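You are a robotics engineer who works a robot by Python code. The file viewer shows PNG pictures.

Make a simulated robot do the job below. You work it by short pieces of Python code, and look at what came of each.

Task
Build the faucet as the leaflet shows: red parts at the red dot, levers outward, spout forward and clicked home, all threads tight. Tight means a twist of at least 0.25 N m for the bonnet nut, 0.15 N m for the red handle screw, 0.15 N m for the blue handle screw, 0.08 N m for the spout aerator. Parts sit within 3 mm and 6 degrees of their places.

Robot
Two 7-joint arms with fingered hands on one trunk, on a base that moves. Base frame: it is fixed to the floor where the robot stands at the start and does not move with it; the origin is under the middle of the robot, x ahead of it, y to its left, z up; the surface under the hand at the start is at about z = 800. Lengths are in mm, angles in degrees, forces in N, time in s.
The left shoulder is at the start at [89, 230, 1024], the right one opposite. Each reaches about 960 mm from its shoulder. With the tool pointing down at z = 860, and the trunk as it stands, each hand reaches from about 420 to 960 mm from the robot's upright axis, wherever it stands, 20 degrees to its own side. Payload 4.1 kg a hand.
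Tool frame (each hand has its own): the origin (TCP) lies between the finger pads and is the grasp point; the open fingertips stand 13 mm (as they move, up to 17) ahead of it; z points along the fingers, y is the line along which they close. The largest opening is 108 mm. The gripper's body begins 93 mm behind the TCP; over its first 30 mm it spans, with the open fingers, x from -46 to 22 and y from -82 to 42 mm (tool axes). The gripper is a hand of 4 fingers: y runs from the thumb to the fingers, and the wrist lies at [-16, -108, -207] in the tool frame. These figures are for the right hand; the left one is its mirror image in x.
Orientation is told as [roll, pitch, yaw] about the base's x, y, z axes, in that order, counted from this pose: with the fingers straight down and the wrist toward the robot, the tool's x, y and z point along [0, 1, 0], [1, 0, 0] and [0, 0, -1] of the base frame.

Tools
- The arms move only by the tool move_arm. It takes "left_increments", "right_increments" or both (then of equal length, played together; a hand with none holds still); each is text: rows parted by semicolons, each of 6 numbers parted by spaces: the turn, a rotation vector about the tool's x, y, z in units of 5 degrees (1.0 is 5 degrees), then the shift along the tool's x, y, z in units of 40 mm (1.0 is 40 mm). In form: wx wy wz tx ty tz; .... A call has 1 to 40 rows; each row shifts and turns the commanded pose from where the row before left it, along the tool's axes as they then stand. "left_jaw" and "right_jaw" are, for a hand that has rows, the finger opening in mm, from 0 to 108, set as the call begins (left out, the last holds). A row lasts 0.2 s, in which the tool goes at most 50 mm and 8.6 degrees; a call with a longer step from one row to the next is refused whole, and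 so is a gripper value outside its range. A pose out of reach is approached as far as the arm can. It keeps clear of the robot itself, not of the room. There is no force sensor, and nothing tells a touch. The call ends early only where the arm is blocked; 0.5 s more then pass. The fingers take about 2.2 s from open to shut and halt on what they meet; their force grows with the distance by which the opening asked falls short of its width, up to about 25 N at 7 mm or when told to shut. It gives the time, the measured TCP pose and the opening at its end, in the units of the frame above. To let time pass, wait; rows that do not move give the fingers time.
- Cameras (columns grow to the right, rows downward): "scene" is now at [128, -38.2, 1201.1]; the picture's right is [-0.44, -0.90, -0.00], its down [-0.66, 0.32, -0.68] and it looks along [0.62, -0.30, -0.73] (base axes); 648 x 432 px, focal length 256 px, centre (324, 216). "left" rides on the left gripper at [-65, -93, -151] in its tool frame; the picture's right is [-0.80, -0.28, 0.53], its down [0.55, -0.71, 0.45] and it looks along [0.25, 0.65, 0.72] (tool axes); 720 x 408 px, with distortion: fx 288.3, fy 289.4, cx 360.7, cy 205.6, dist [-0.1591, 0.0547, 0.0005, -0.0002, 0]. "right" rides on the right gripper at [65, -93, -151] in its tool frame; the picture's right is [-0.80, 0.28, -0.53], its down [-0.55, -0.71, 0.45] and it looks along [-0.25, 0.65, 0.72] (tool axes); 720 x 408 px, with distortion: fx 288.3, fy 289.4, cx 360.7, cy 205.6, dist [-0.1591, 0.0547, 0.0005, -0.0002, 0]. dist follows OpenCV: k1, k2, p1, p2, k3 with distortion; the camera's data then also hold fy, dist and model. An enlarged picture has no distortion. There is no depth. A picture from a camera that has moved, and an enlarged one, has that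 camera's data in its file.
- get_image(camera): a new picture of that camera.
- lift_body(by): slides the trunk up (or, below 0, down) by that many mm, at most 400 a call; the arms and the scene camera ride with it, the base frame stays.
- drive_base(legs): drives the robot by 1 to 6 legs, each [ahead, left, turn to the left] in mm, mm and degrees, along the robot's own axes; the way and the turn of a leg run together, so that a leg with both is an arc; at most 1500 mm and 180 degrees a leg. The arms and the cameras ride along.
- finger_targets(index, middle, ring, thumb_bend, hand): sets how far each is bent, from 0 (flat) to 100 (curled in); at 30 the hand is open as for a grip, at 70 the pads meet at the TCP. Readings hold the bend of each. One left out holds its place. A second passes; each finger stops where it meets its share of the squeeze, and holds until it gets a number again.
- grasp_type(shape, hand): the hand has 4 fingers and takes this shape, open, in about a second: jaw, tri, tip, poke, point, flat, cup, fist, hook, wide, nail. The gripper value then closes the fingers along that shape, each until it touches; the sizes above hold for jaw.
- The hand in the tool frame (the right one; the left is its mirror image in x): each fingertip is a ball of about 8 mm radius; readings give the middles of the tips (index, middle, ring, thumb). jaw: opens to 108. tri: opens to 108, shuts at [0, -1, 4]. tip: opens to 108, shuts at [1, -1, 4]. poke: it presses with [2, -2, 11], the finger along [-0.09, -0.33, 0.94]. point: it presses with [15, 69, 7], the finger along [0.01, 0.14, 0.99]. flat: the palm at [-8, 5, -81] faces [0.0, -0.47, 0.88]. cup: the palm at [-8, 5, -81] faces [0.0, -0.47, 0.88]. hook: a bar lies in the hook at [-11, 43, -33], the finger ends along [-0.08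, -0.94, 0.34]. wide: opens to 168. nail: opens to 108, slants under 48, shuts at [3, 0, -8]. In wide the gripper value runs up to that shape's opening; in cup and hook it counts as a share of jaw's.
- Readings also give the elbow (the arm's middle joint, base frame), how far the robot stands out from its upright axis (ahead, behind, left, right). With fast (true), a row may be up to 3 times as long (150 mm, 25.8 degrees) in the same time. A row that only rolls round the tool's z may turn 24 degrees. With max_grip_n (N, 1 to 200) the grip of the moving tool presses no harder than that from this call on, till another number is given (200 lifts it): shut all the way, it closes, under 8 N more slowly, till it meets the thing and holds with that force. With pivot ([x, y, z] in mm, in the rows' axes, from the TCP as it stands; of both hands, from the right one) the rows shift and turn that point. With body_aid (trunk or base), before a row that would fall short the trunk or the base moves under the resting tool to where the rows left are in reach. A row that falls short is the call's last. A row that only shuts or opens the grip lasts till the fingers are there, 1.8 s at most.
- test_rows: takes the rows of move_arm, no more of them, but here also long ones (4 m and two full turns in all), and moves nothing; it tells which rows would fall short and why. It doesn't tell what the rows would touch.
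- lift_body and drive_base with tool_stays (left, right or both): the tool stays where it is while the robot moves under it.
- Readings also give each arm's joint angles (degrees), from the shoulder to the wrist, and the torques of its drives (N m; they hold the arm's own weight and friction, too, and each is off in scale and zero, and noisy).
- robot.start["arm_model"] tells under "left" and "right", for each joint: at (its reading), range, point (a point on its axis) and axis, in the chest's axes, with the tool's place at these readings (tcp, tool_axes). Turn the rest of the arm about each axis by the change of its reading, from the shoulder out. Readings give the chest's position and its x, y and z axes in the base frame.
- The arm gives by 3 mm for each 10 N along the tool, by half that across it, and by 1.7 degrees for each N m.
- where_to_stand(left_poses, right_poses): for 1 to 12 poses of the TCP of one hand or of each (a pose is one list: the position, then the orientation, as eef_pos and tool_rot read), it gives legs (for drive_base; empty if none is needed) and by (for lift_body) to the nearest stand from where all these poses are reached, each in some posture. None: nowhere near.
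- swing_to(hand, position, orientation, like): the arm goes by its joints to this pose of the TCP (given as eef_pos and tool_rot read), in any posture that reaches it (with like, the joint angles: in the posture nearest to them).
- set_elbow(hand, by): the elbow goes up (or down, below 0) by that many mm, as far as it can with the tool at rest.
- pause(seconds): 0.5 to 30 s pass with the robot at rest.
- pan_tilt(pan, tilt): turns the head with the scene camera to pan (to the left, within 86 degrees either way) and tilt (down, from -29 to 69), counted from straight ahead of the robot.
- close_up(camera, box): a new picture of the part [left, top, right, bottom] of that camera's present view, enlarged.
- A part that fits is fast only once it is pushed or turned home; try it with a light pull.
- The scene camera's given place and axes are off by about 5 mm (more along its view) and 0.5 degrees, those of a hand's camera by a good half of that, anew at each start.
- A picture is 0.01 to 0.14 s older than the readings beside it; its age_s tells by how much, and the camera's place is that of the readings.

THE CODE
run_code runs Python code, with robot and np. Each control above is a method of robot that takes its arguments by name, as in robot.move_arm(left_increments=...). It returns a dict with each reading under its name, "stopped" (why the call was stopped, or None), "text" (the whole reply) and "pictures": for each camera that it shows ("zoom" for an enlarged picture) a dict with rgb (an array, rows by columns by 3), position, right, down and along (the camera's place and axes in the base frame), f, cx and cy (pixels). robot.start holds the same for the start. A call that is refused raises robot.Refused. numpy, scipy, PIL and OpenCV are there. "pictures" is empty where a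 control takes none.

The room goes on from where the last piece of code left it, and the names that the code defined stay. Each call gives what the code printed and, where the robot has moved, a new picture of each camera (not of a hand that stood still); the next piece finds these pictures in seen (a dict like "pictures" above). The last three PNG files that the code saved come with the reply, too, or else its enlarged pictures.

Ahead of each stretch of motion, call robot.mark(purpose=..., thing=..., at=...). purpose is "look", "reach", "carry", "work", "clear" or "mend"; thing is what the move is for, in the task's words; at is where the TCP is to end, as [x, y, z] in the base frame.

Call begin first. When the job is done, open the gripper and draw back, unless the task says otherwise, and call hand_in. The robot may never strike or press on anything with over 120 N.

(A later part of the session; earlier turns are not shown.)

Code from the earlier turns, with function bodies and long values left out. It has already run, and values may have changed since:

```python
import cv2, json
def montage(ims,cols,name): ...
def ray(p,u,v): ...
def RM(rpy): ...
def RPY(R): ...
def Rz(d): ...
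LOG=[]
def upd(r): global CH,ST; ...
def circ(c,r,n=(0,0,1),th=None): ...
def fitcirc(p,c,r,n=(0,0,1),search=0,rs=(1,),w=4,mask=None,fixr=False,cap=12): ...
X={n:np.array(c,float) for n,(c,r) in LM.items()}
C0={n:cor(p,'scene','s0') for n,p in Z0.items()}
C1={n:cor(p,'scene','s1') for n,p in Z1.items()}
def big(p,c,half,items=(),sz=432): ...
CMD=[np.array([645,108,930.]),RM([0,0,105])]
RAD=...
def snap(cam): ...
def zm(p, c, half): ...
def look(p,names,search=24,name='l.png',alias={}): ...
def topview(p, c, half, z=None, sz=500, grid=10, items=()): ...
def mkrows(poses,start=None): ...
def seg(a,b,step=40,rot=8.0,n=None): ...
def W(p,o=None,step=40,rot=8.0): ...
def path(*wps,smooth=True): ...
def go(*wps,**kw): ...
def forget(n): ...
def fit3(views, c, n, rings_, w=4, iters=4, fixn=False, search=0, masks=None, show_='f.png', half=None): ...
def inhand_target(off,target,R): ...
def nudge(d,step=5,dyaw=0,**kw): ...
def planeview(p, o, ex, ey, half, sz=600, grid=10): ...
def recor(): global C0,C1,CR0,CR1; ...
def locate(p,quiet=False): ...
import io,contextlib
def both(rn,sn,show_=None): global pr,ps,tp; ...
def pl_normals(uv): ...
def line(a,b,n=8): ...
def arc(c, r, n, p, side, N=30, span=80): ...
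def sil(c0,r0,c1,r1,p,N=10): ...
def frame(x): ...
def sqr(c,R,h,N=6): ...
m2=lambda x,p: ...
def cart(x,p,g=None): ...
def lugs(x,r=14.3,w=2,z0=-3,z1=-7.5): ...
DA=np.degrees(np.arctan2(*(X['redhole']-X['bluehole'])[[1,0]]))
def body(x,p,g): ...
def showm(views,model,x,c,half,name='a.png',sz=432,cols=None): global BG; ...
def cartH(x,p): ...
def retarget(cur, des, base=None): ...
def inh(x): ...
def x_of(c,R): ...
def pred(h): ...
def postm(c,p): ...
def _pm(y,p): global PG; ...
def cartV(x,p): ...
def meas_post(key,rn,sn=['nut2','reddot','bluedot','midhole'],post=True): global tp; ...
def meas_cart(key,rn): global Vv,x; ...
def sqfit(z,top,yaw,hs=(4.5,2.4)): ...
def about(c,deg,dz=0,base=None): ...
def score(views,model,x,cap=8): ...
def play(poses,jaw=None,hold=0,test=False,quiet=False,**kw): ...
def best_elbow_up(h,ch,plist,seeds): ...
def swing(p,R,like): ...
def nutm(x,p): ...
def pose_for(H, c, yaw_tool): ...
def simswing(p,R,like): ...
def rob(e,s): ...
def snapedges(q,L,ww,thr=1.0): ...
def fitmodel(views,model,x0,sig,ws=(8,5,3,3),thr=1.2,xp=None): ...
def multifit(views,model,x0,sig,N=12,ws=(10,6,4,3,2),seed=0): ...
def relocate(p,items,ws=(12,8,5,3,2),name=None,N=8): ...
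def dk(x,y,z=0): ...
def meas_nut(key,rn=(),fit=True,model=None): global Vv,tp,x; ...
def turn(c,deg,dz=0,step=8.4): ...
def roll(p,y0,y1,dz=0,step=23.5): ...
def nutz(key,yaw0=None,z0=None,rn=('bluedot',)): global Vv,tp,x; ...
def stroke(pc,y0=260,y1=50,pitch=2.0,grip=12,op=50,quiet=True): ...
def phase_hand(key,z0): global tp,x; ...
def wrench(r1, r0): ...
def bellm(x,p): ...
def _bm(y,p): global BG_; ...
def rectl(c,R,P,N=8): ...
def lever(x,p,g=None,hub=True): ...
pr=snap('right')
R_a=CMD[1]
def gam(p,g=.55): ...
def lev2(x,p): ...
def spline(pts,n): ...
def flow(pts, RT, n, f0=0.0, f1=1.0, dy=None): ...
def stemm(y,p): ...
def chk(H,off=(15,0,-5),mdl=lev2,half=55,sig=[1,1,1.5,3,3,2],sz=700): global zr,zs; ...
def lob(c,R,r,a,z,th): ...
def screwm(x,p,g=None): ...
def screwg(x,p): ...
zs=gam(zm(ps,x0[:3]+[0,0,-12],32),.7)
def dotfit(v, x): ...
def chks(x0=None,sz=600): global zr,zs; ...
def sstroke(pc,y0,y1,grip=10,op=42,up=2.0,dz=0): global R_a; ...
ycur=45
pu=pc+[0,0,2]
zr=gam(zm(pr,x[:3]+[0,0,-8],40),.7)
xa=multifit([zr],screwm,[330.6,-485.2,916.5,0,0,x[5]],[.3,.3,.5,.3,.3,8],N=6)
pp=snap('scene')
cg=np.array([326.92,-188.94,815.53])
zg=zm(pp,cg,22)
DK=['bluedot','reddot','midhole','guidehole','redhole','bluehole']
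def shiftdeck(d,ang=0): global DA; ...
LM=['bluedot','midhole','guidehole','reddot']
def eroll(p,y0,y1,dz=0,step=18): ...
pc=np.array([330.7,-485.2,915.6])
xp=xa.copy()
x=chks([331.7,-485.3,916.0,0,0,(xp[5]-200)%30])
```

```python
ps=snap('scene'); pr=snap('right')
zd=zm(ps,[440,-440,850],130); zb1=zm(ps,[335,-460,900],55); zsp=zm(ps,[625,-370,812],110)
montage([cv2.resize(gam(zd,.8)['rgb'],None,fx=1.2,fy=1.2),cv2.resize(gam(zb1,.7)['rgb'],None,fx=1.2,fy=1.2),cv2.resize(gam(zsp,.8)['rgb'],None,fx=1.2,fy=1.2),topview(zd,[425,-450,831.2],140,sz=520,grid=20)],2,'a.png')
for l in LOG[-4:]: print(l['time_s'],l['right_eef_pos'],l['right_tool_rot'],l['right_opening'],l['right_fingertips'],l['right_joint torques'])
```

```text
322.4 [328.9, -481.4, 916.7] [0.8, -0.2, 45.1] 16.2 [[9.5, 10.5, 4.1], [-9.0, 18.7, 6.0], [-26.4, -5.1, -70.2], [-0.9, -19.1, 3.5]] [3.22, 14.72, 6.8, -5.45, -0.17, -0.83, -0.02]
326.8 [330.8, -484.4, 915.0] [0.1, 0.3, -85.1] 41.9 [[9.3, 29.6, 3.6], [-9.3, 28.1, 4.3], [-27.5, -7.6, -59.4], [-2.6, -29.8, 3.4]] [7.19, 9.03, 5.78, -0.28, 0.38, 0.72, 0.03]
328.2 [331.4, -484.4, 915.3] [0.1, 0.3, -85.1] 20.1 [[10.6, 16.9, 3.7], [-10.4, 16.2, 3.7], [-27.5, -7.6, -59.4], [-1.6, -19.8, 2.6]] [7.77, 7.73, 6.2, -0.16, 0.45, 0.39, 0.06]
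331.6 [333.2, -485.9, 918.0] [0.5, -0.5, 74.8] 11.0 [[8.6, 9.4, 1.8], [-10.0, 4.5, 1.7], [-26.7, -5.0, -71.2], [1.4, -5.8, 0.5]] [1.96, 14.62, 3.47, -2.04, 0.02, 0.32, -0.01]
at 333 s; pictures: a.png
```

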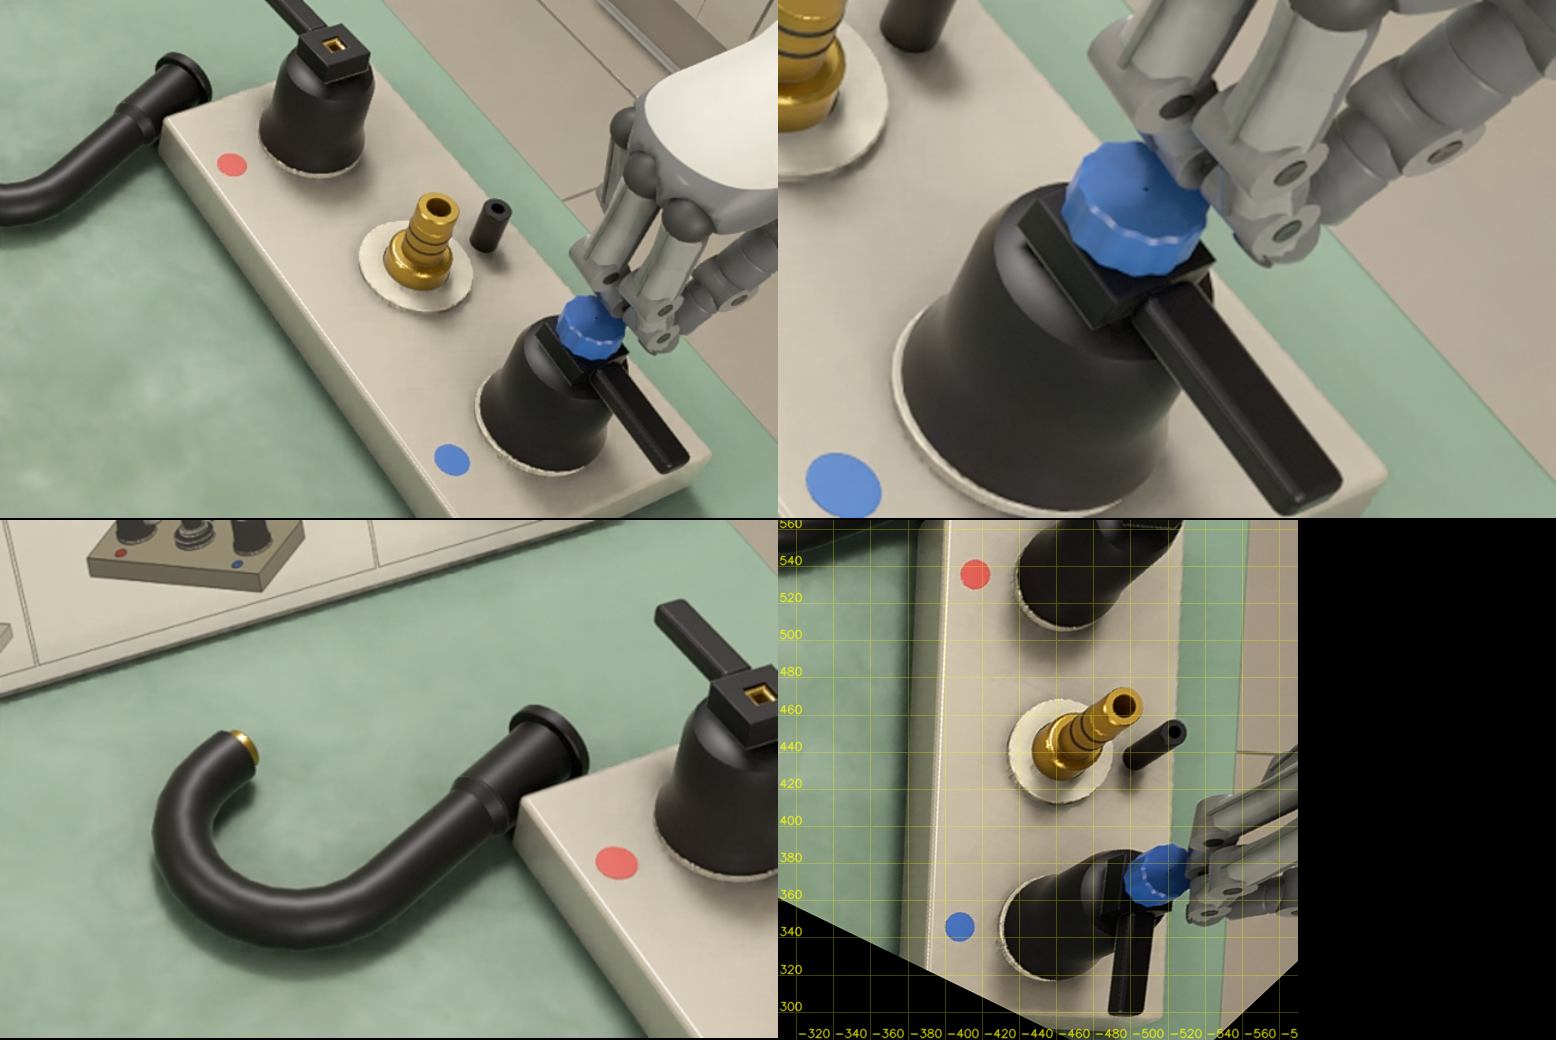

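```python
robot.mark(purpose='mend',thing='blue handle screw',at=[329,-488,940])
p0=CMD[0].copy()
go(W(p0+[-2,-4,5],step=4),W(p0+[-2,-4,22],step=12))
ps=snap('scene'); pr=snap('right')
zd=zm(ps,[440,-440,850],130)
# first guess from the dots
g_r=np.array([535.3,-416.2]); g_b=np.array([346,-407.7])
ang=np.degrees(np.arctan2(*(g_r-g_b)[::-1]))-DA
c=X['midhole']; d=g_r-(c+Rz(ang)@(X['reddot']-c))[:2]; shiftdeck(d,ang)
def finddeck(search=12,quiet=False):
    pp=snap('scene'); A=[];B=[]
    for n in LM:
        z=zm(pp,X[n],RAD[n]*2.4); f=fitcirc(z,X[n],RAD[n],search=search)
        if f['n']>=40 and abs(f['r']-RAD[n])<.25: A.append(X[n][:2]); B.append(f['c'][:2])
    A=np.array(A);B=np.array(B)
    if len(A)<2: print('deck: only',len(A),B-A if len(A) else ''); return None
    a=A-A.mean(0); b=B-B.mean(0); ang=np.degrees(np.arctan2((a[:,0]*b[:,1]-a[:,1]*b[:,0]).sum(),(a*b).sum()))
    if np.ptp(A[:,0])<50: ang=0
    c=X['midhole'][:2]; R2=Rz(ang)[:2,:2]; d=B.mean(0)-(c+R2@(A.mean(0)-c))
    res=np.abs((A-c)@R2.T+c+d-B).max()
    print('deck moved',d.round(2),'turn %.2f'%ang,'n',len(A),'res %.2f'%res); return d,ang
for k in range(2):
    m=finddeck(24); shiftdeck(*m)
print(DA,{n:X[n] for n in DK})
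print('total shift of centre',X['midhole'][:2]-[425.11,-475.82])
xs=np.r_[X['bluehole'][:2],916,0,0,10]
x=chks(xs)
```

```text
t 333.9 pos [330.5, -489.5, 938.7] rot [0.2, -0.2, 75.2] open 0.0 stop None
  q [35.7, 113.0, -90.3, 111.0, -19.5, 40.7, 55.3] elbow [81.1, -603.1, 1385.5] chest [3.8, -2.4, 1260.8]
  tips [[10.4, 5.0, 4.3], [-10.0, 3.5, 4.0], [-27.0, -8.3, -59.3], [0.5, -7.4, 3.3]] bend [70.0, 71.0, 95.0, 70.0] tq [4.02, 15.11, 5.94, -2.62, 0.88, 0.65, -0.01]
  cmd [ 328.7 -489.2  937.6] [ 0.  0. 75.] dev [ 1.8 -0.3  1.1]
deck moved [ 0.38 -0.14] turn 0.04 n 4 res 0.07
deck moved [ 0. -0.] turn 0.00 n 4 res 0.10
-2.5278414422157636 {'bluedot': array([ 345.88, -407.88,  831.22]), 'reddot': array([ 535.65, -416.27,  831.21]), 'midhole': array([ 438.67, -460.05,  881.  ]), 'guidehole': array([ 436.84, -502.06,  859.04]), 'redhole': array([ 533.57, -464.23,  867.04]), 'bluehole': array([ 343.72, -455.85,  867.03])}
total shift of centre [13.56 15.77]
   r188 corr [ 0.52  0.59 -0.26  0.01  0.01 -0.  ] used ['bluedot', 'guidehole'] bad []
   s189 corr [-0.01  0.01  0.02 -0.   -0.    0.  ] used ['bluedot', 'midhole', 'guidehole', 'reddot'] bad []
tcp by cam [ 328.57 -489.93  937.74] [ 0.29 -0.14 75.28] vs cmd [-0.13 -0.73  0.14]
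pred [ 343.72 -455.85  916.      0.      0.     10.  ]
dot [ 343.15 -455.28  916.74] [0.4497807762405304, 0.44978077624051976]
  score 4.91 [ 343.75 -455.14  915.9     0.06    7.03   21.61]
  score 4.90 [ 343.75 -455.12  915.93    0.02    6.93   22.2 ]
inh [-5.95 37.45 21.9 ]
at 334 s; pictures: scene, right, a.png
```

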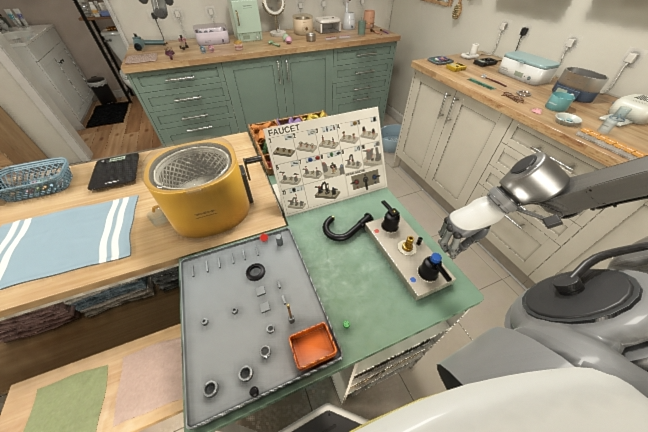

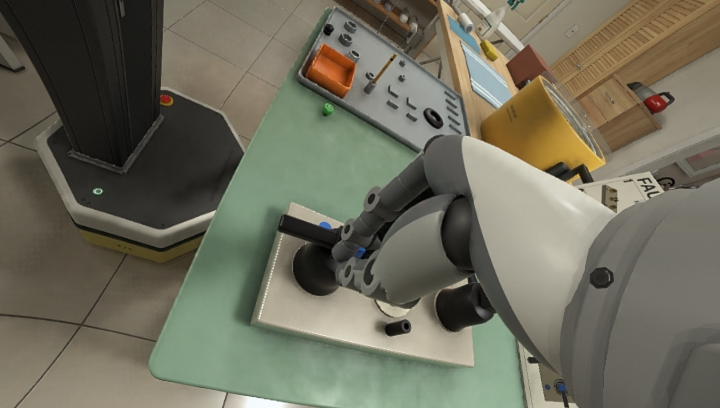

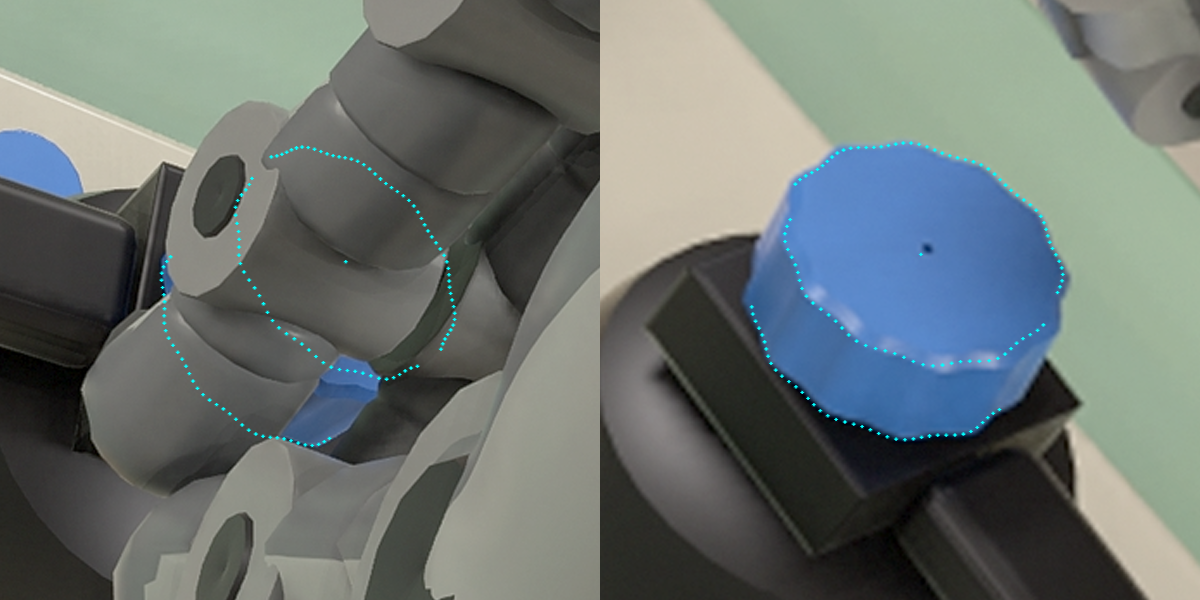

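```python
def off(y): return np.array([np.interp(y,[75,96,200,275],[0.1,.5,1.0,1.2]),np.interp(y,[75,96,200,275],[-.7,-.85,-.65,.5]),0])
def scr(post,zg,ph,pic=None,showit=True,fixxy=.05):
    # height and lobe phase of a screw on a known post, from the scene camera
    global zs
    p=pic or snap('scene'); c=np.r_[X[post][:2],zg]; zs=gam(zm(p,c+[0,0,-6],30),.7)
    b,u,v=dotfit(zs,np.r_[c,0,0,0]); o,d=ray(b,u,v); t=((c-o)[:2]@d[:2])/(d[:2]@d[:2]); P=o+t*d
    best=None
    for k in range(0,30,6):
        with contextlib.redirect_stdout(io.StringIO()): y=fitmodel([zs],screwm,np.r_[P,0,0,ph+k],[.3,.3,.1,.3,.3,6],ws=(5,3,2,2))
        s=score([zs],screwm,y)
        if best is None or s>best[0]: best=(s,y)
    print('dot on axis z %.2f, sideways %.2f; phase %.1f (score %.1f)'%(P[2],np.linalg.norm((P-c)[:2]),best[1][5]%30,best[0]))
    return P[2],best[1]
zt,y=scr('bluehole',916,0)
robot.mark(purpose='work',thing='blue handle screw',at=[343,-455.8,915.6])
ax=np.r_[X['bluehole'][:2],915.4]
p1=ax-off(275)
play(flow([[336,-470,938],p1+[0,0,18]],RM([0,0,115]),5)+roll(p1+[0,0,18],115,275)+seg((p1+[0,0,18],RM([0,0,275])),(p1,RM([0,0,275])),step=7),jaw=42)
both(LM,LM)
zr=gam(zm(pr,ax+[0,0,-8],40),.7)
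xa=multifit([zr],screwm,np.r_[ax[:2],zt,0,0,y[5]],[.3,.3,.3,.3,.3,8],N=6); print(inh(xa)[0])
showm([zr],screwm,xa,ax+[0,0,-8],38,sz=600)
```

```text
dot on axis z 916.30, sideways 0.07; phase 22.6 (score 6.6)
max step 9.4 max rot 8.0
t 337.4 pos [342.4, -455.8, 916.2] rot [-0.3, 0.0, -84.8] open 42.1 stop None
  q [60.2, 91.1, -90.5, 134.2, -128.2, 91.9, -29.7] elbow [205.9, -597.0, 1318.6] chest [4.0, -1.9, 1265.3]
  tips [[8.8, 28.2, 4.5], [-8.6, 29.4, 4.2], [-27.0, -8.3, -59.3], [-1.8, -30.2, 3.8]] bend [54.0, 54.0, 95.0, 55.0] tq [8.55, 8.73, 5.93, -0.31, 0.47, 0.67, 0.01]
  cmd [ 342.52 -456.35  915.4 ] [  0.   0. -85.] dev [-0.12  0.55  0.8 ]
   r191 corr [ 0.12  0.71  0.16 -0.04  0.05 -0.02] used ['bluedot', 'midhole', 'guidehole', 'reddot'] bad []
   s192 corr [ 0.01 -0.03 -0.02 -0.   -0.   -0.01] used ['bluedot', 'midhole', 'reddot'] bad []
tcp by cam [ 342.91 -456.02  915.96] [ -0.12   0.03 -84.72] vs cmd [0.39 0.32 0.56]
  score 7.06 [ 343.89 -455.57  916.58   -0.19   -0.33   23.51]
  score 7.06 [ 343.88 -455.58  916.56   -0.19   -0.31   23.51]
[ 1.01 -0.37 -0.62]
at 337 s; pictures: scene, right, a.png
```

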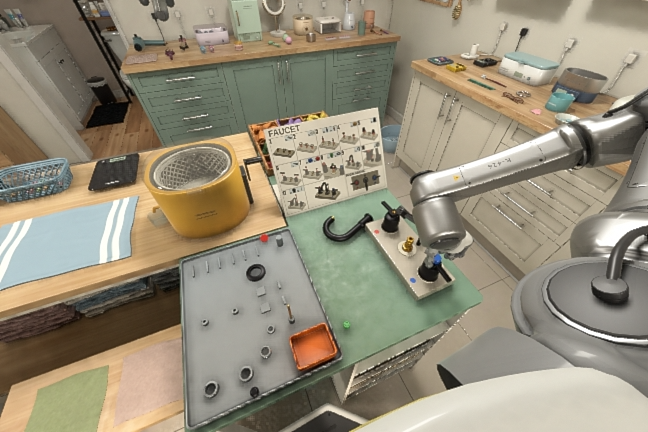

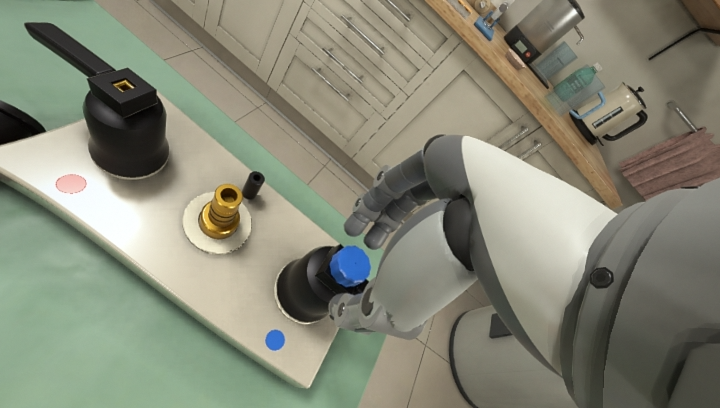

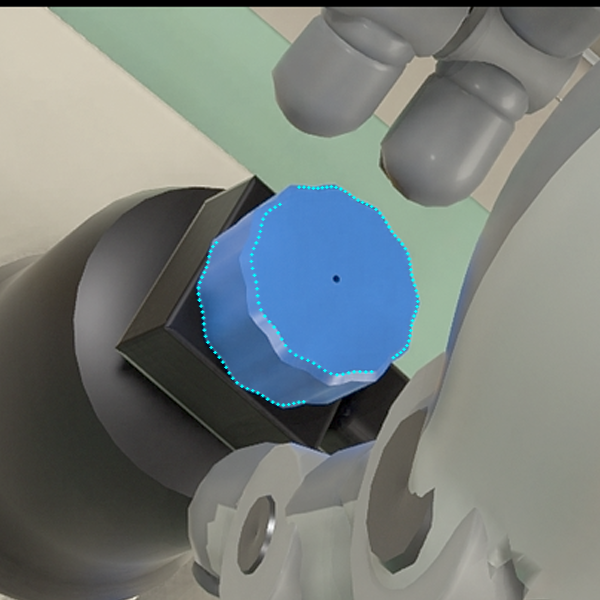

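```python
def sroll(ax,y0,y1,step=8.4,dz=0):
    n=int(np.ceil(abs(y1-y0)/step)); ys=[y0+(y1-y0)*k/n for k in range(1,n+1)]
    return [(ax-off(y)+[0,0,dz*(k+1)/n],RM([0,0,y])) for k,y in enumerate(ys)]
def off(y): return np.array([np.interp(y,[75,96,200,275],[0.1,.5,.9,.8]),np.interp(y,[75,96,200,275],[-.7,-.85,-.65,.4]),0])
def inhand(post,z,ph,show_=True):
    global zr
    both(LM,LM); c=np.r_[X[post][:2],z]; zr=gam(zm(pr,c+[0,0,-8],40),.7)
    xa=multifit([zr],screwm,np.r_[c,0,0,ph],[.4,.4,.2,.3,.3,9],N=8); print('in hand',inh(xa)[0],'phase',xa[5]%30,'expected',ph%30)
    if show_: showm([zr,gam(zm(ps,c+[0,0,-8],40),.7)],screwm,xa,c+[0,0,-8],38,sz=600)
    return xa
play([(ax-off(275),RM([0,0,275]))],jaw=18,hold=3,max_grip_n=14)
play(sroll(ax,275,215))
print(finddeck())
xa=inhand('bluehole',916.2,xa[5]-60)
```

```text
t 339.7 pos [342.6, -455.8, 915.5] rot [-0.3, -0.1, -84.8] open 21.9 stop None
  q [60.2, 91.0, -90.4, 134.1, -128.2, 92.0, -29.6] elbow [208.1, -597.0, 1316.4] chest [4.1, -1.5, 1265.3]
  tips [[8.1, 16.0, 2.6], [-9.5, 15.4, 2.8], [-26.4, -6.0, -70.1], [-1.2, -18.2, 2.3]] bend [65.0, 65.0, 100.0, 62.0] tq [8.96, 9.07, 5.95, -0.91, 0.27, 1.11, 0.02]
  cmd [ 342.92 -456.25  915.4 ] [  0.   0. -85.] dev [-0.32  0.45  0.1 ]
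t 341.8 pos [343.6, -457.0, 917.1] rot [-0.1, -0.1, -144.9] open 20.5 stop None
  q [58.2, 86.4, -85.8, 113.6, -93.9, 96.1, 5.9] elbow [231.5, -593.3, 1296.9] chest [5.3, -0.9, 1263.2]
  tips [[9.2, 16.4, 3.8], [-9.6, 15.4, 3.9], [-26.6, -4.2, -71.5], [-0.9, -17.5, 2.9]] bend [64.0, 64.0, 100.0, 62.0] tq [9.64, 10.51, 6.57, -1.66, 0.46, 0.8, 0.04]
  cmd [ 342.84 -455.41  915.4 ] [   0.    0. -145.] dev [ 0.76 -1.59  1.7 ]
deck moved [0.03 0.03] turn -0.00 n 4 res 0.04
(array([0.03, 0.03]), np.float64(-0.002699808603843233))
   r194 corr [ 0.71 -0.06 -0.08 -0.01 -0.02 -0.01] used ['bluedot', 'midhole', 'guidehole'] bad []
   s195 corr [-0.01 -0.   -0.   -0.    0.   -0.  ] used ['bluedot', 'midhole', 'guidehole', 'reddot'] bad []
tcp by cam [ 344.68 -455.41  916.22] [   0.02   -0.14 -144.9 ] vs cmd [ 1.84 -0.01  0.82]
  score 5.49 [ 343.82 -456.15  916.12   -0.28   -0.42  -37.18]
  score 5.48 [ 343.81 -456.13  916.12   -0.3    -0.39  -36.99]
in hand [0.11 1.13 0.1 ] phase 22.82444579897284 expected 23.513403863916864
at 342 s; pictures: scene, right, a.png
```

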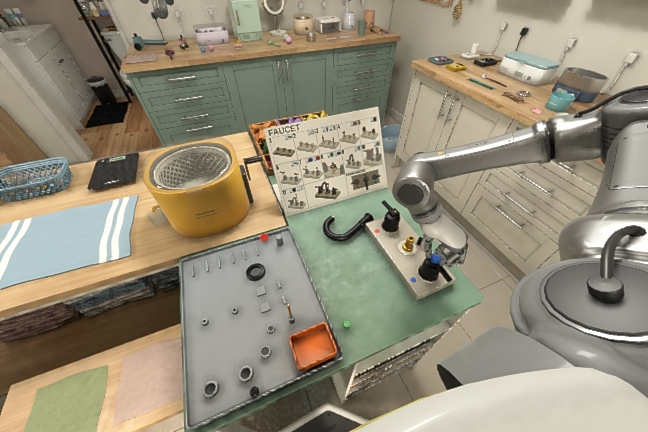

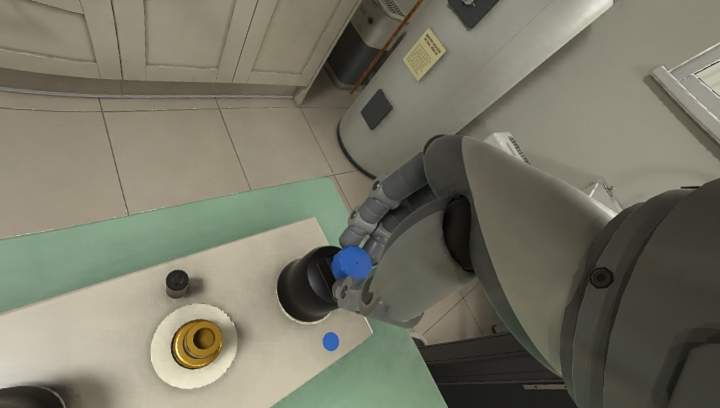

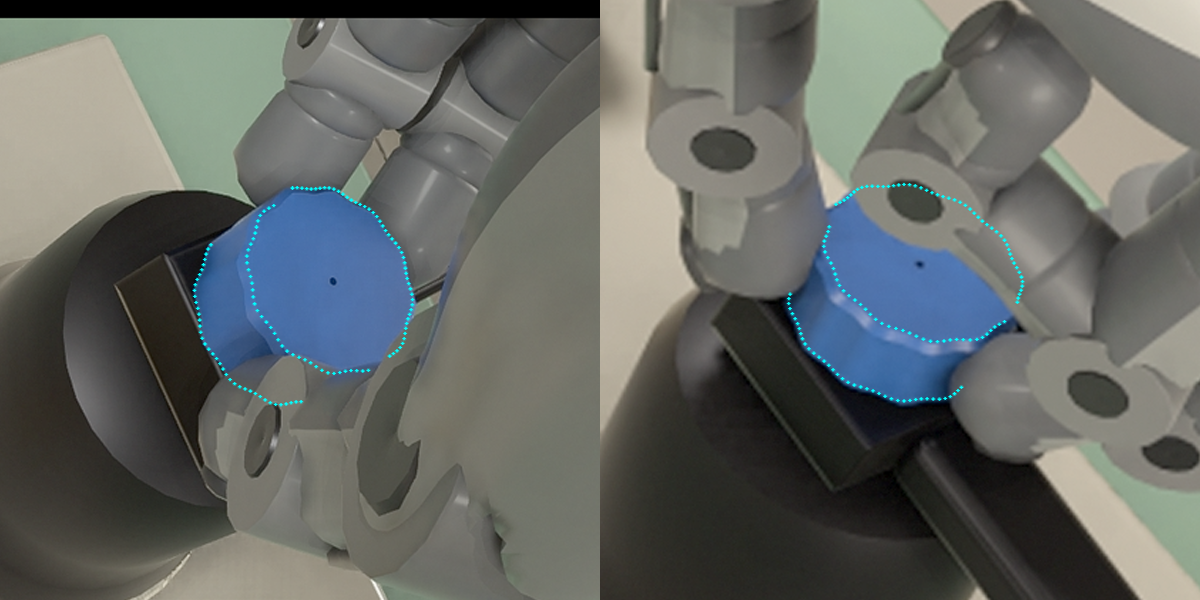

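```python
play(sroll(ax,215,140))
m=finddeck()
xa=inhand('bluehole',915.9,xa[5]-75)
if m is not None and np.abs(m[0]).max()<.5 and abs(inh(xa)[0][0])<2:
    play(sroll(ax,140,75)); m=finddeck()
    xa=inhand('bluehole',915.7,xa[5]-65)
```

```text
t 344.2 pos [343.8, -457.0, 917.2] rot [0.0, -0.3, 140.2] open 19.5 stop None
  q [46.8, 94.5, -83.1, 100.2, -56.8, 76.0, 41.2] elbow [172.1, -609.6, 1308.9] chest [6.4, -3.0, 1264.3]
  tips [[9.2, 16.4, 3.8], [-8.8, 14.9, 4.3], [-27.6, -5.0, -70.6], [-0.8, -19.0, 2.9]] bend [64.0, 65.0, 100.0, 62.0] tq [8.39, 13.62, 6.76, -1.4, 1.24, 1.16, 0.0]
  cmd [ 343.05 -455.08  915.4 ] [  0.   0. 140.] dev [ 0.75 -1.92  1.8 ]
deck moved [0.   0.02] turn -0.01 n 4 res 0.16
   s198 corr [-0.    0.02  0.01  0.    0.   -0.  ] used ['bluedot', 'midhole', 'guidehole', 'reddot'] bad []
tcp by cam [ 343.4  -455.86  915.13] [  0.04  -0.17 140.08] vs cmd [ 0.35 -0.78 -0.27]
  score 6.02 [ 343.2  -456.25  915.8     0.04    0.49 -109.33]
  score 6.00 [ 343.24 -456.25  915.79    0.05    0.48 -109.81]
in hand [ 0.43 -0.09 -0.67] phase 10.669371880177138 expected 7.824445798972846
t 346.3 pos [343.8, -457.1, 917.3] rot [0.0, 0.1, 75.3] open 19.5 stop None
  q [31.8, 108.3, -85.1, 112.8, -23.5, 34.9, 60.8] elbow [94.4, -610.3, 1362.2] chest [4.2, -1.9, 1265.5]
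  tips [[9.2, 16.4, 3.8], [-9.0, 15.7, 4.1], [-27.1, -6.5, -68.8], [-0.8, -19.0, 2.9]] bend [64.0, 64.0, 100.0, 62.0] tq [4.0, 15.63, 5.39, -0.83, 0.75, 0.76, 0.08]
  cmd [ 343.62 -455.15  915.4 ] [ 0.  0. 75.] dev [ 0.18 -1.95  1.9 ]
deck moved [0.01 0.01] turn 0.05 n 4 res 0.14
   r200 corr [-0.65 -0.55 -0.22 -0.   -0.03 -0.01] used ['bluedot', 'guidehole', 'reddot'] bad []
   s201 corr [-0.    0.04 -0.02  0.01  0.    0.01] used ['bluedot', 'midhole', 'guidehole', 'reddot'] bad []
tcp by cam [ 343.16 -455.93  916.47] [ 0.06  0.09 75.26] vs cmd [-0.47 -0.78  1.07]
  score 5.91 [ 343.66 -455.84  915.82    0.34   -0.06 -173.79]
  score 5.91 [ 343.66 -455.83  915.82    0.33   -0.02 -173.88]
in hand [-0.47  0.22  0.64] phase 6.21194771694573 expected 5.669371880177152
at 346 s; pictures: scene, right, a.png
```

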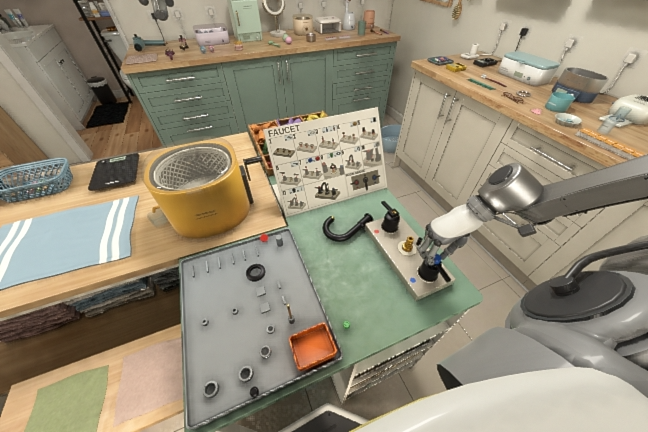

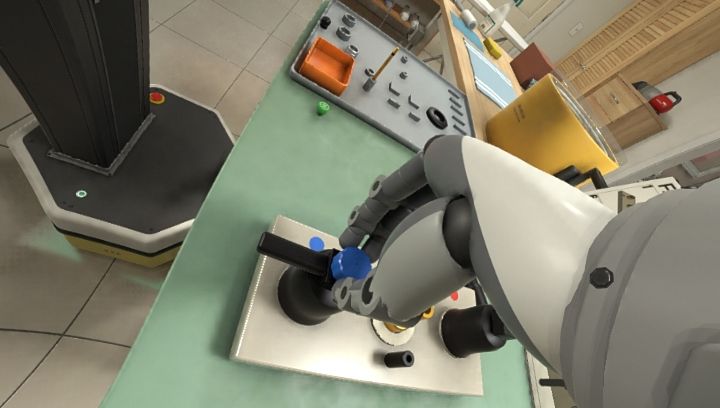

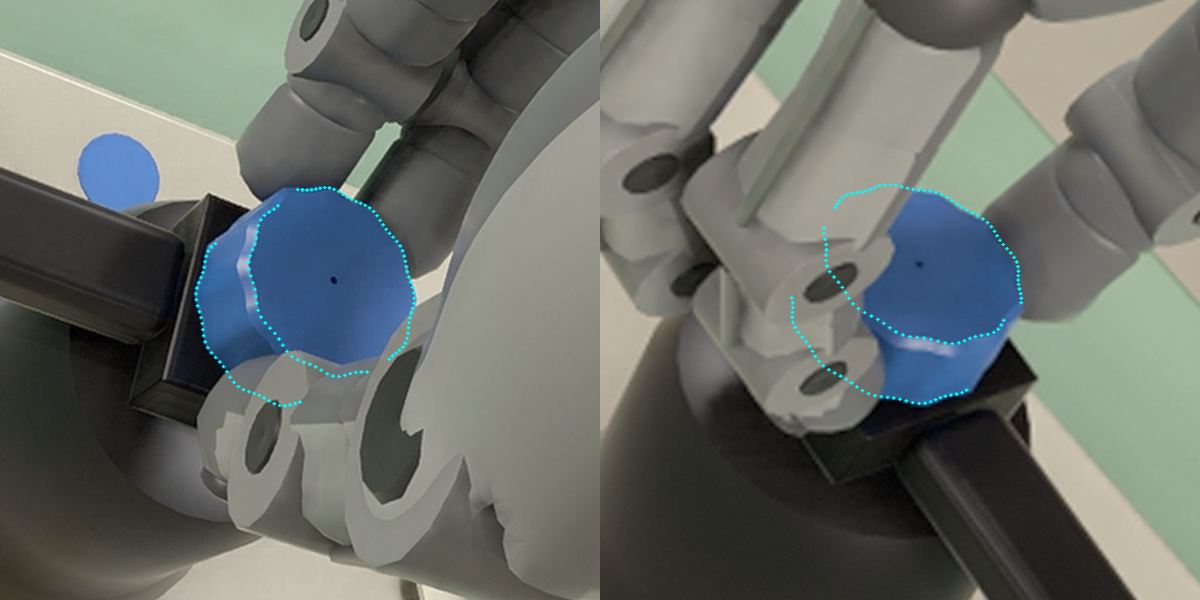

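```python
zt,y=scr('bluehole',915.8,0,ps)
def regrip(ax,ycur,y0=275,op=38,cl=18,f=14,up=1.5):
    pu=ax-off(y0)+[0,0,up]
    play([tuple(CMD),(pu,CMD[1])]+roll(pu,ycur,y0)+[(ax-off(y0),RM([0,0,y0]))],jaw=op,quiet=True)
    play([],jaw=cl,hold=2,max_grip_n=f,quiet=True)
def part(post,ax,y0,y1,z,ph,show_=True):
    play(sroll(ax,y0,y1)); m=finddeck()
    xa=inhand(post,z,ph-(y0-y1),show_)
    lag=(xa[5]-(ph-(y0-y1))+15)%30-15; print('LAG %.1f'%lag)
    ok=(m is None or np.abs(m[0]).max()<.5) and abs(inh(xa)[0][0])<2 and abs(lag)<6
    return xa,ok
regrip(ax,75)
xa,ok=part('bluehole',ax,275,185,zt-.25,xa[5])
if ok:
    xa,ok=part('bluehole',ax,185,75,zt-.55,xa[5])
    zt,y=scr('bluehole',zt-.55,0,ps)
```

```text
dot on axis z 915.79, sideways 0.01; phase 7.7 (score 4.7)
t 354.8 pos [343.8, -455.0, 915.9] rot [-0.5, -0.1, -174.7] open 19.5 stop None
  q [53.6, 88.0, -83.1, 105.3, -78.7, 91.4, 20.6] elbow [218.9, -599.4, 1292.5] chest [4.9, -2.5, 1265.3]
  tips [[8.7, 15.6, 4.2], [-9.9, 16.0, 3.7], [-27.1, -3.2, -71.1], [-0.9, -18.9, 3.5]] bend [64.0, 65.0, 100.0, 62.0] tq [9.55, 12.03, 6.83, -1.09, 1.24, 1.16, 0.02]
  cmd [ 342.88 -455.17  915.4 ] [   0.    0. -175.] dev [0.92 0.17 0.5 ]
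deck moved [-0.1   0.19] turn 0.03 n 4 res 0.10
   r203 corr [-0.33 -0.67 -0.53 -0.02  0.02  0.04] used ['bluedot', 'midhole', 'guidehole'] bad []
   s204 corr [ 0.04 -0.06 -0.02  0.01  0.01  0.  ] used ['bluedot', 'midhole', 'guidehole', 'reddot'] bad []
tcp by cam [ 344.34 -455.69  915.86] [  -0.3    -0.09 -174.68] vs cmd [ 1.46 -0.52  0.46]
  score 5.89 [ 343.54 -456.09  915.49   -0.21    0.34 -260.23]
  score 5.89 [ 343.53 -456.1   915.48   -0.2     0.33 -260.25]
in hand [0.33 0.83 0.38] phase 9.7660195232462 expected 6.211947716945701
LAG 3.6
t 358.1 pos [344.2, -455.4, 915.8] rot [0.0, -0.3, 75.3] open 19.6 stop None
  q [29.9, 108.2, -83.4, 112.6, -23.0, 35.1, 60.4] elbow [97.5, -609.8, 1363.6] chest [4.0, -2.2, 1263.9]
  tips [[8.7, 15.6, 4.2], [-9.0, 15.8, 3.2], [-26.4, -5.7, -67.9], [-0.9, -20.1, 2.9]] bend [64.0, 64.0, 100.0, 62.0] tq [4.31, 16.2, 5.72, -1.06, 0.77, 0.62, 0.03]
  cmd [ 343.62 -455.15  915.4 ] [ 0.  0. 75.] dev [ 0.58 -0.25  0.4 ]
deck moved [-0.01  0.03] turn 0.01 n 4 res 0.09
   r206 corr [ 0.48  0.37  0.14  0.01  0.04 -0.02] used ['bluedot', 'guidehole', 'reddot'] bad []
   s207 corr [-0.    0.    0.01  0.    0.    0.  ] used ['bluedot', 'midhole', 'guidehole', 'reddot'] bad []
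tcp by cam [ 343.28 -456.09  915.69] [ 0.08 -0.15 75.27] vs cmd [-0.34 -0.94  0.29]
  score 6.03 [ 343.6  -455.73  915.27    0.23    0.11 -358.66]
  score 6.03 [ 343.6  -455.72  915.27    0.24    0.1  -358.69]
in hand [-0.21  0.43  0.43] phase 1.3414412159627318 expected 19.7660195232462
LAG 11.6
dot on axis z 915.29, sideways 0.05; phase 0.6 (score 4.7)
at 358 s; pictures: scene, a.png
```

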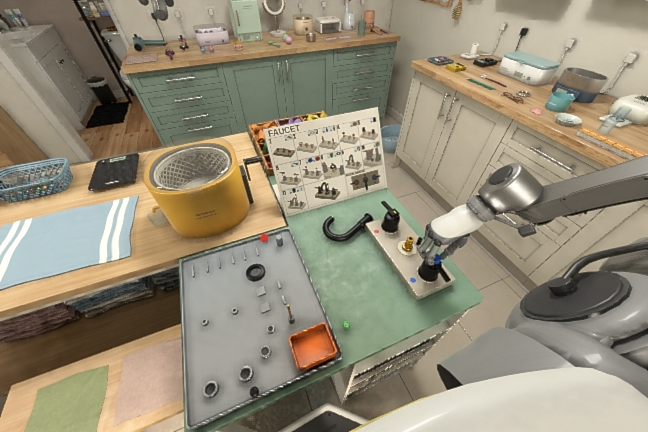

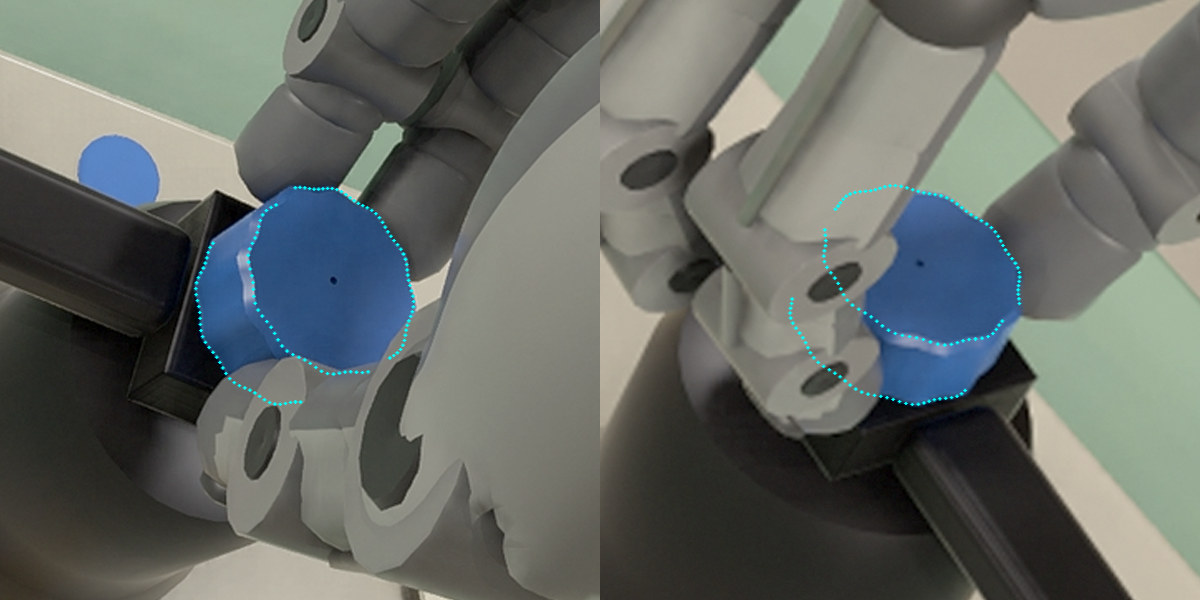

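```python
regrip(ax,75,cl=17,f=16)
xa,ok=part('bluehole',ax,275,185,zt-.25,xa[5])
if ok:
    xa,ok=part('bluehole',ax,185,75,zt-.55,xa[5])
    zt,y=scr('bluehole',zt-.55,0,ps)
```

```text
t 366.3 pos [344.0, -455.5, 916.6] rot [0.2, -0.1, -174.8] open 18.8 stop None
  q [53.6, 88.0, -82.9, 105.6, -79.0, 91.6, 21.3] elbow [216.7, -601.3, 1289.6] chest [4.4, -2.2, 1263.8]
  tips [[9.4, 16.4, 3.9], [-9.7, 15.7, 3.0], [-28.0, -4.6, -71.5], [-1.1, -18.9, 3.5]] bend [63.0, 65.0, 100.0, 63.0] tq [9.63, 12.16, 6.9, -1.11, 1.18, 1.21, 0.06]
  cmd [ 342.88 -455.17  915.4 ] [   0.    0. -175.] dev [ 1.12 -0.33  1.2 ]
deck moved [ 0.11 -0.03] turn 0.01 n 4 res 0.03
   r209 corr [ 0.98 -0.21 -0.14 -0.02 -0.02  0.  ] used ['bluedot', 'guidehole'] bad []
   s210 corr [-0.02  0.   -0.03 -0.    0.    0.  ] used ['bluedot', 'midhole', 'guidehole', 'reddot'] bad []
tcp by cam [ 344.39 -455.47  915.64] [   0.2    -0.   -174.78] vs cmd [ 1.51 -0.31  0.24]
  score 5.58 [ 343.67 -456.02  915.07   -0.09    0.33 -446.56]
  score 5.58 [ 343.64 -456.04  915.05   -0.1     0.33 -446.74]
in hand [0.47 0.77 0.57] phase 3.4401434756970275 expected 1.3414412159627318
LAG 2.1
t 369.8 pos [343.1, -455.7, 915.3] rot [0.1, -0.2, 75.1] open 19.8 stop None
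  q [29.8, 108.5, -83.3, 112.9, -22.8, 35.0, 60.3] elbow [93.9, -609.9, 1362.5] chest [3.5, -3.5, 1263.2]
  tips [[8.8, 15.4, 3.8], [-8.5, 17.2, 4.5], [-28.0, -4.6, -71.5], [-0.8, -18.2, 3.6]] bend [65.0, 64.0, 100.0, 62.0] tq [6.1, 14.73, 7.34, -1.35, 1.09, 0.44, -0.02]
  cmd [ 343.62 -455.15  915.4 ] [ 0.  0. 75.] dev [-0.52 -0.55 -0.1 ]
deck moved [-0.06  0.09] turn -0.10 n 4 res 0.08
   r212 corr [-1.52 -0.15 -0.1   0.02 -0.06 -0.13] used ['bluedot', 'guidehole', 'reddot'] bad []
   s213 corr [-0.03 -0.03  0.06 -0.01 -0.   -0.03] used ['bluedot', 'midhole', 'guidehole', 'reddot'] bad []
tcp by cam [ 341.9  -456.37  915.38] [ 0.14 -0.27 75.13] vs cmd [-1.73 -1.23 -0.02]
  score 5.81 [ 343.65 -455.83  914.65    0.34    0.09 -565.59]
  score 5.81 [ 343.65 -455.84  914.66    0.35    0.1  -565.6 ]
in hand [-1.56  0.97  0.73] phase 4.413176409727612 expected 13.440143475697027
LAG -9.0
dot on axis z 914.56, sideways 0.07; phase 2.5 (score 4.2)
at 370 s; pictures: scene, a.png
```

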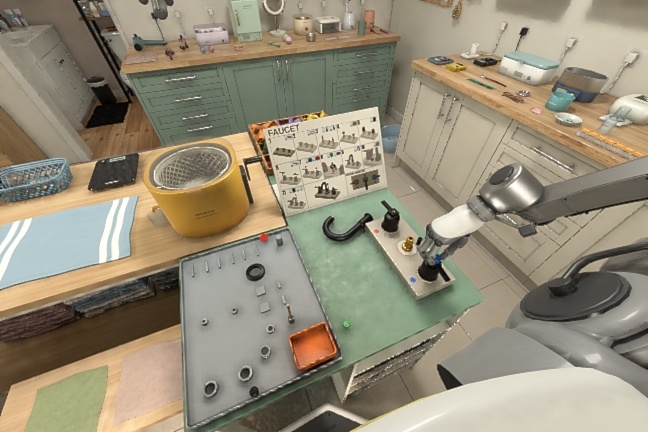

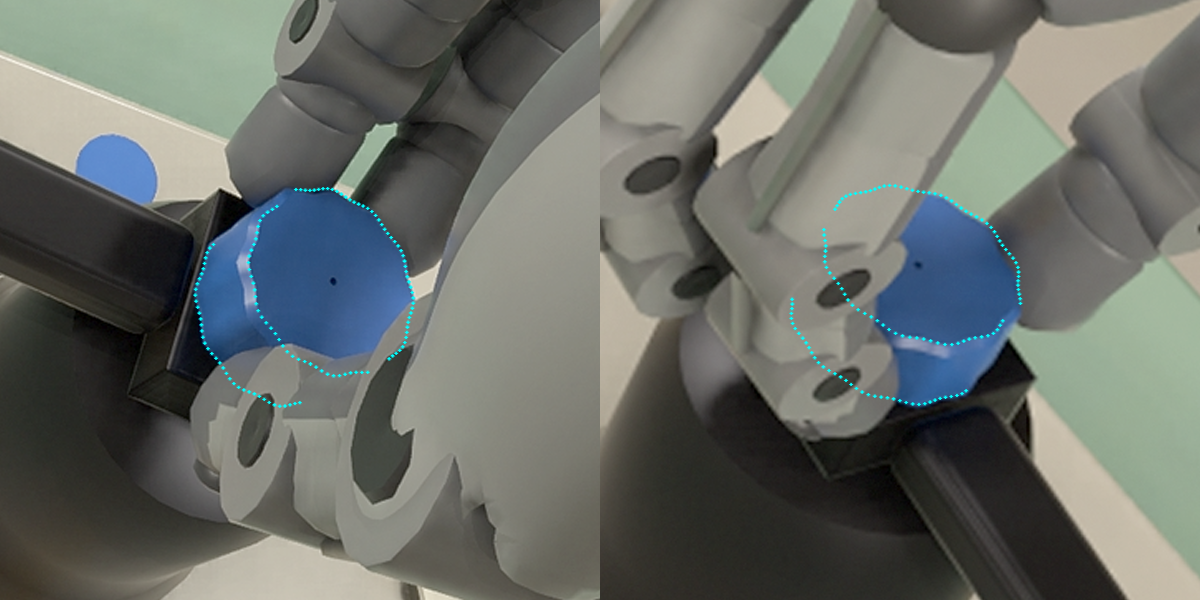

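```python
regrip(ax,75,cl=17,f=16)
xa,ok=part('bluehole',ax,275,215,zt-.15,xa[5])
if ok and abs(ST['right_joint torques'][6])<.12:
    xa,ok=part('bluehole',ax,215,155,zt-.3,xa[5])
zl=gam(zm(ps,np.r_[ax[:2],900]+[-20,0,0],50))
xl=multifit([zl,zr],lever,[*ax[:2],902,0,0,180+DA],[.5,.5,.6,2,1,2],N=6)
```

```text
t 377.5 pos [342.9, -454.0, 915.5] rot [-0.2, 0.1, -145.0] open 19.5 stop None
  q [54.7, 86.3, -81.9, 113.7, -94.6, 96.7, 5.8] elbow [225.8, -592.2, 1291.2] chest [4.1, -1.8, 1265.5]
  tips [[9.5, 16.6, 3.8], [-9.5, 13.8, 2.6], [-27.2, -3.6, -70.7], [-0.8, -19.4, 3.1]] bend [64.0, 66.0, 100.0, 62.0] tq [9.87, 12.85, 6.77, -2.3, 0.21, 1.46, 0.16]
  cmd [ 342.84 -455.41  915.4 ] [   0.    0. -145.] dev [0.06 1.41 0.1 ]
deck moved [-0.01  0.16] turn -0.09 n 4 res 0.10
   r215 corr [ 0.94  0.47  0.41  0.03 -0.03 -0.04] used ['bluedot', 'midhole', 'guidehole'] bad []
   s216 corr [-0.03 -0.05  0.06 -0.01  0.   -0.03] used ['bluedot', 'midhole', 'guidehole', 'reddot'] bad []
tcp by cam [ 343.41 -454.87  915.54] [  -0.23    0.27 -144.93] vs cmd [0.56 0.54 0.14]
  score 5.71 [ 343.88 -455.94  914.51   -0.21    0.09 -624.47]
  score 5.71 [ 343.87 -455.92  914.5    -0.21    0.07 -624.66]
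in hand [1.16 0.24 1.02] phase 5.525962793785084 expected 4.413176409727612
LAG 1.1
  score 3.46 [ 343.72 -456.41  901.38   -2.86   -0.99  175.48]
  score 3.45 [ 343.81 -456.33  901.46   -3.23   -1.2   175.77]
at 378 s; pictures: scene, right, a.png
```

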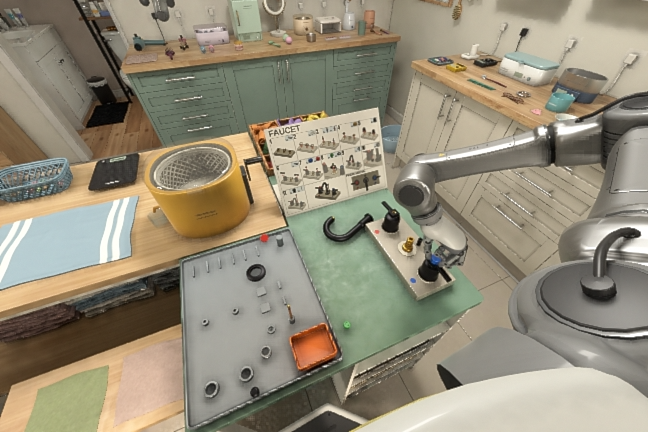

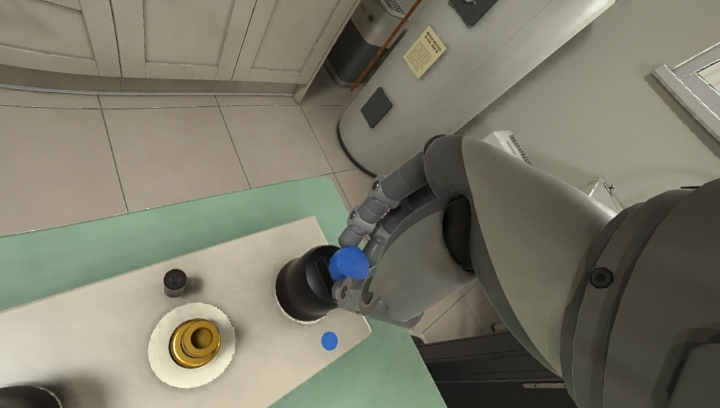

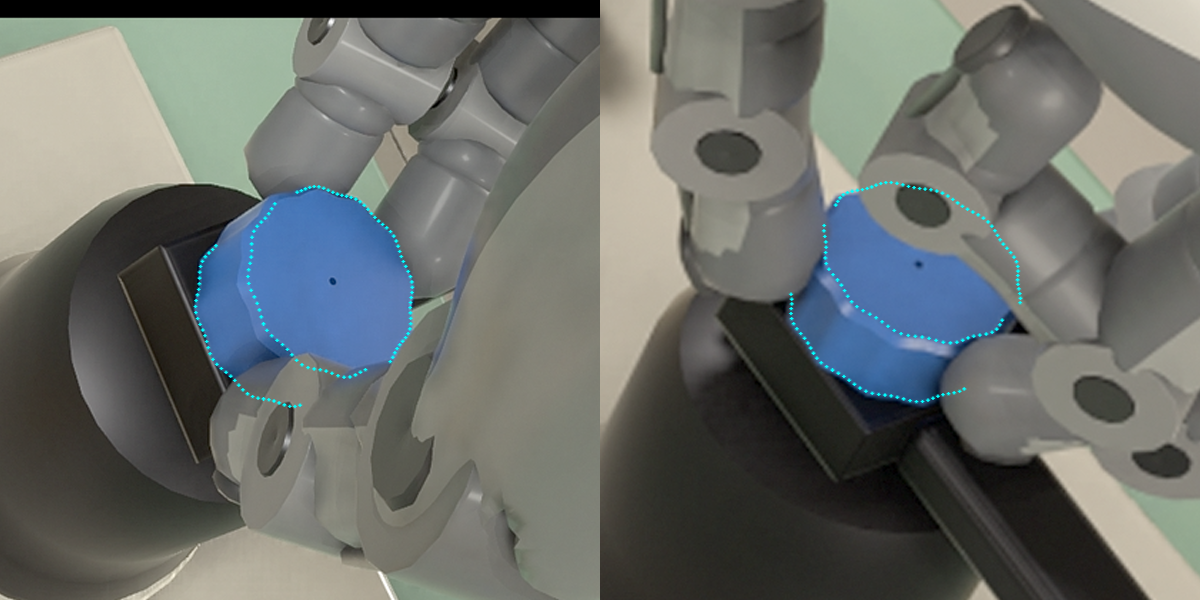

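```python
zt,y=scr('bluehole',914.5,0,ps)
ax[2]=916.0
xa,ok=part('bluehole',ax,215,170,zt-.1,xa[5])
zt,y=scr('bluehole',914.4,0,ps)
```

```text
dot on axis z 914.38, sideways 0.10; phase 7.9 (score 5.3)
t 379.2 pos [343.5, -456.0, 916.2] rot [0.1, -0.1, 170.5] open 19.3 stop None
  q [48.5, 89.3, -78.8, 102.5, -72.5, 88.7, 28.6] elbow [200.7, -602.9, 1290.3] chest [6.1, -2.9, 1265.5]
  tips [[9.7, 14.8, 4.0], [-9.1, 16.0, 3.9], [-27.1, -4.1, -69.7], [-1.2, -18.1, 2.7]] bend [65.0, 64.0, 100.0, 62.0] tq [9.29, 13.04, 6.92, -1.06, 1.58, 1.56, 0.2]
  cmd [ 342.94 -455.14  916.  ] [  0.   0. 170.] dev [ 0.56 -0.86  0.2 ]
deck moved [0.01 0.15] turn -0.09 n 4 res 0.09
   r218 corr [ 0.99  0.85  0.13 -0.04  0.02 -0.01] used ['bluedot'] bad []
   s219 corr [-0.   -0.09  0.04 -0.01 -0.   -0.03] used ['bluedot', 'midhole', 'guidehole', 'reddot'] bad []
tcp by cam [ 343.82 -456.81  916.1 ] [  0.32  -0.08 170.38] vs cmd [ 0.88 -1.67  0.1 ]
  score 5.73 [ 343.62 -455.8   914.27    0.01    0.41 -660.35]
  score 5.73 [ 343.61 -455.81  914.27    0.01    0.4  -660.42]
in hand [-0.97  0.36  1.82] phase 29.65228348483572 expected 20.525962793785084
LAG 9.1
dot on axis z 913.88, sideways 2.46; phase 8.4 (score 2.7)
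at 380 s; pictures: scene, right, a.png
```

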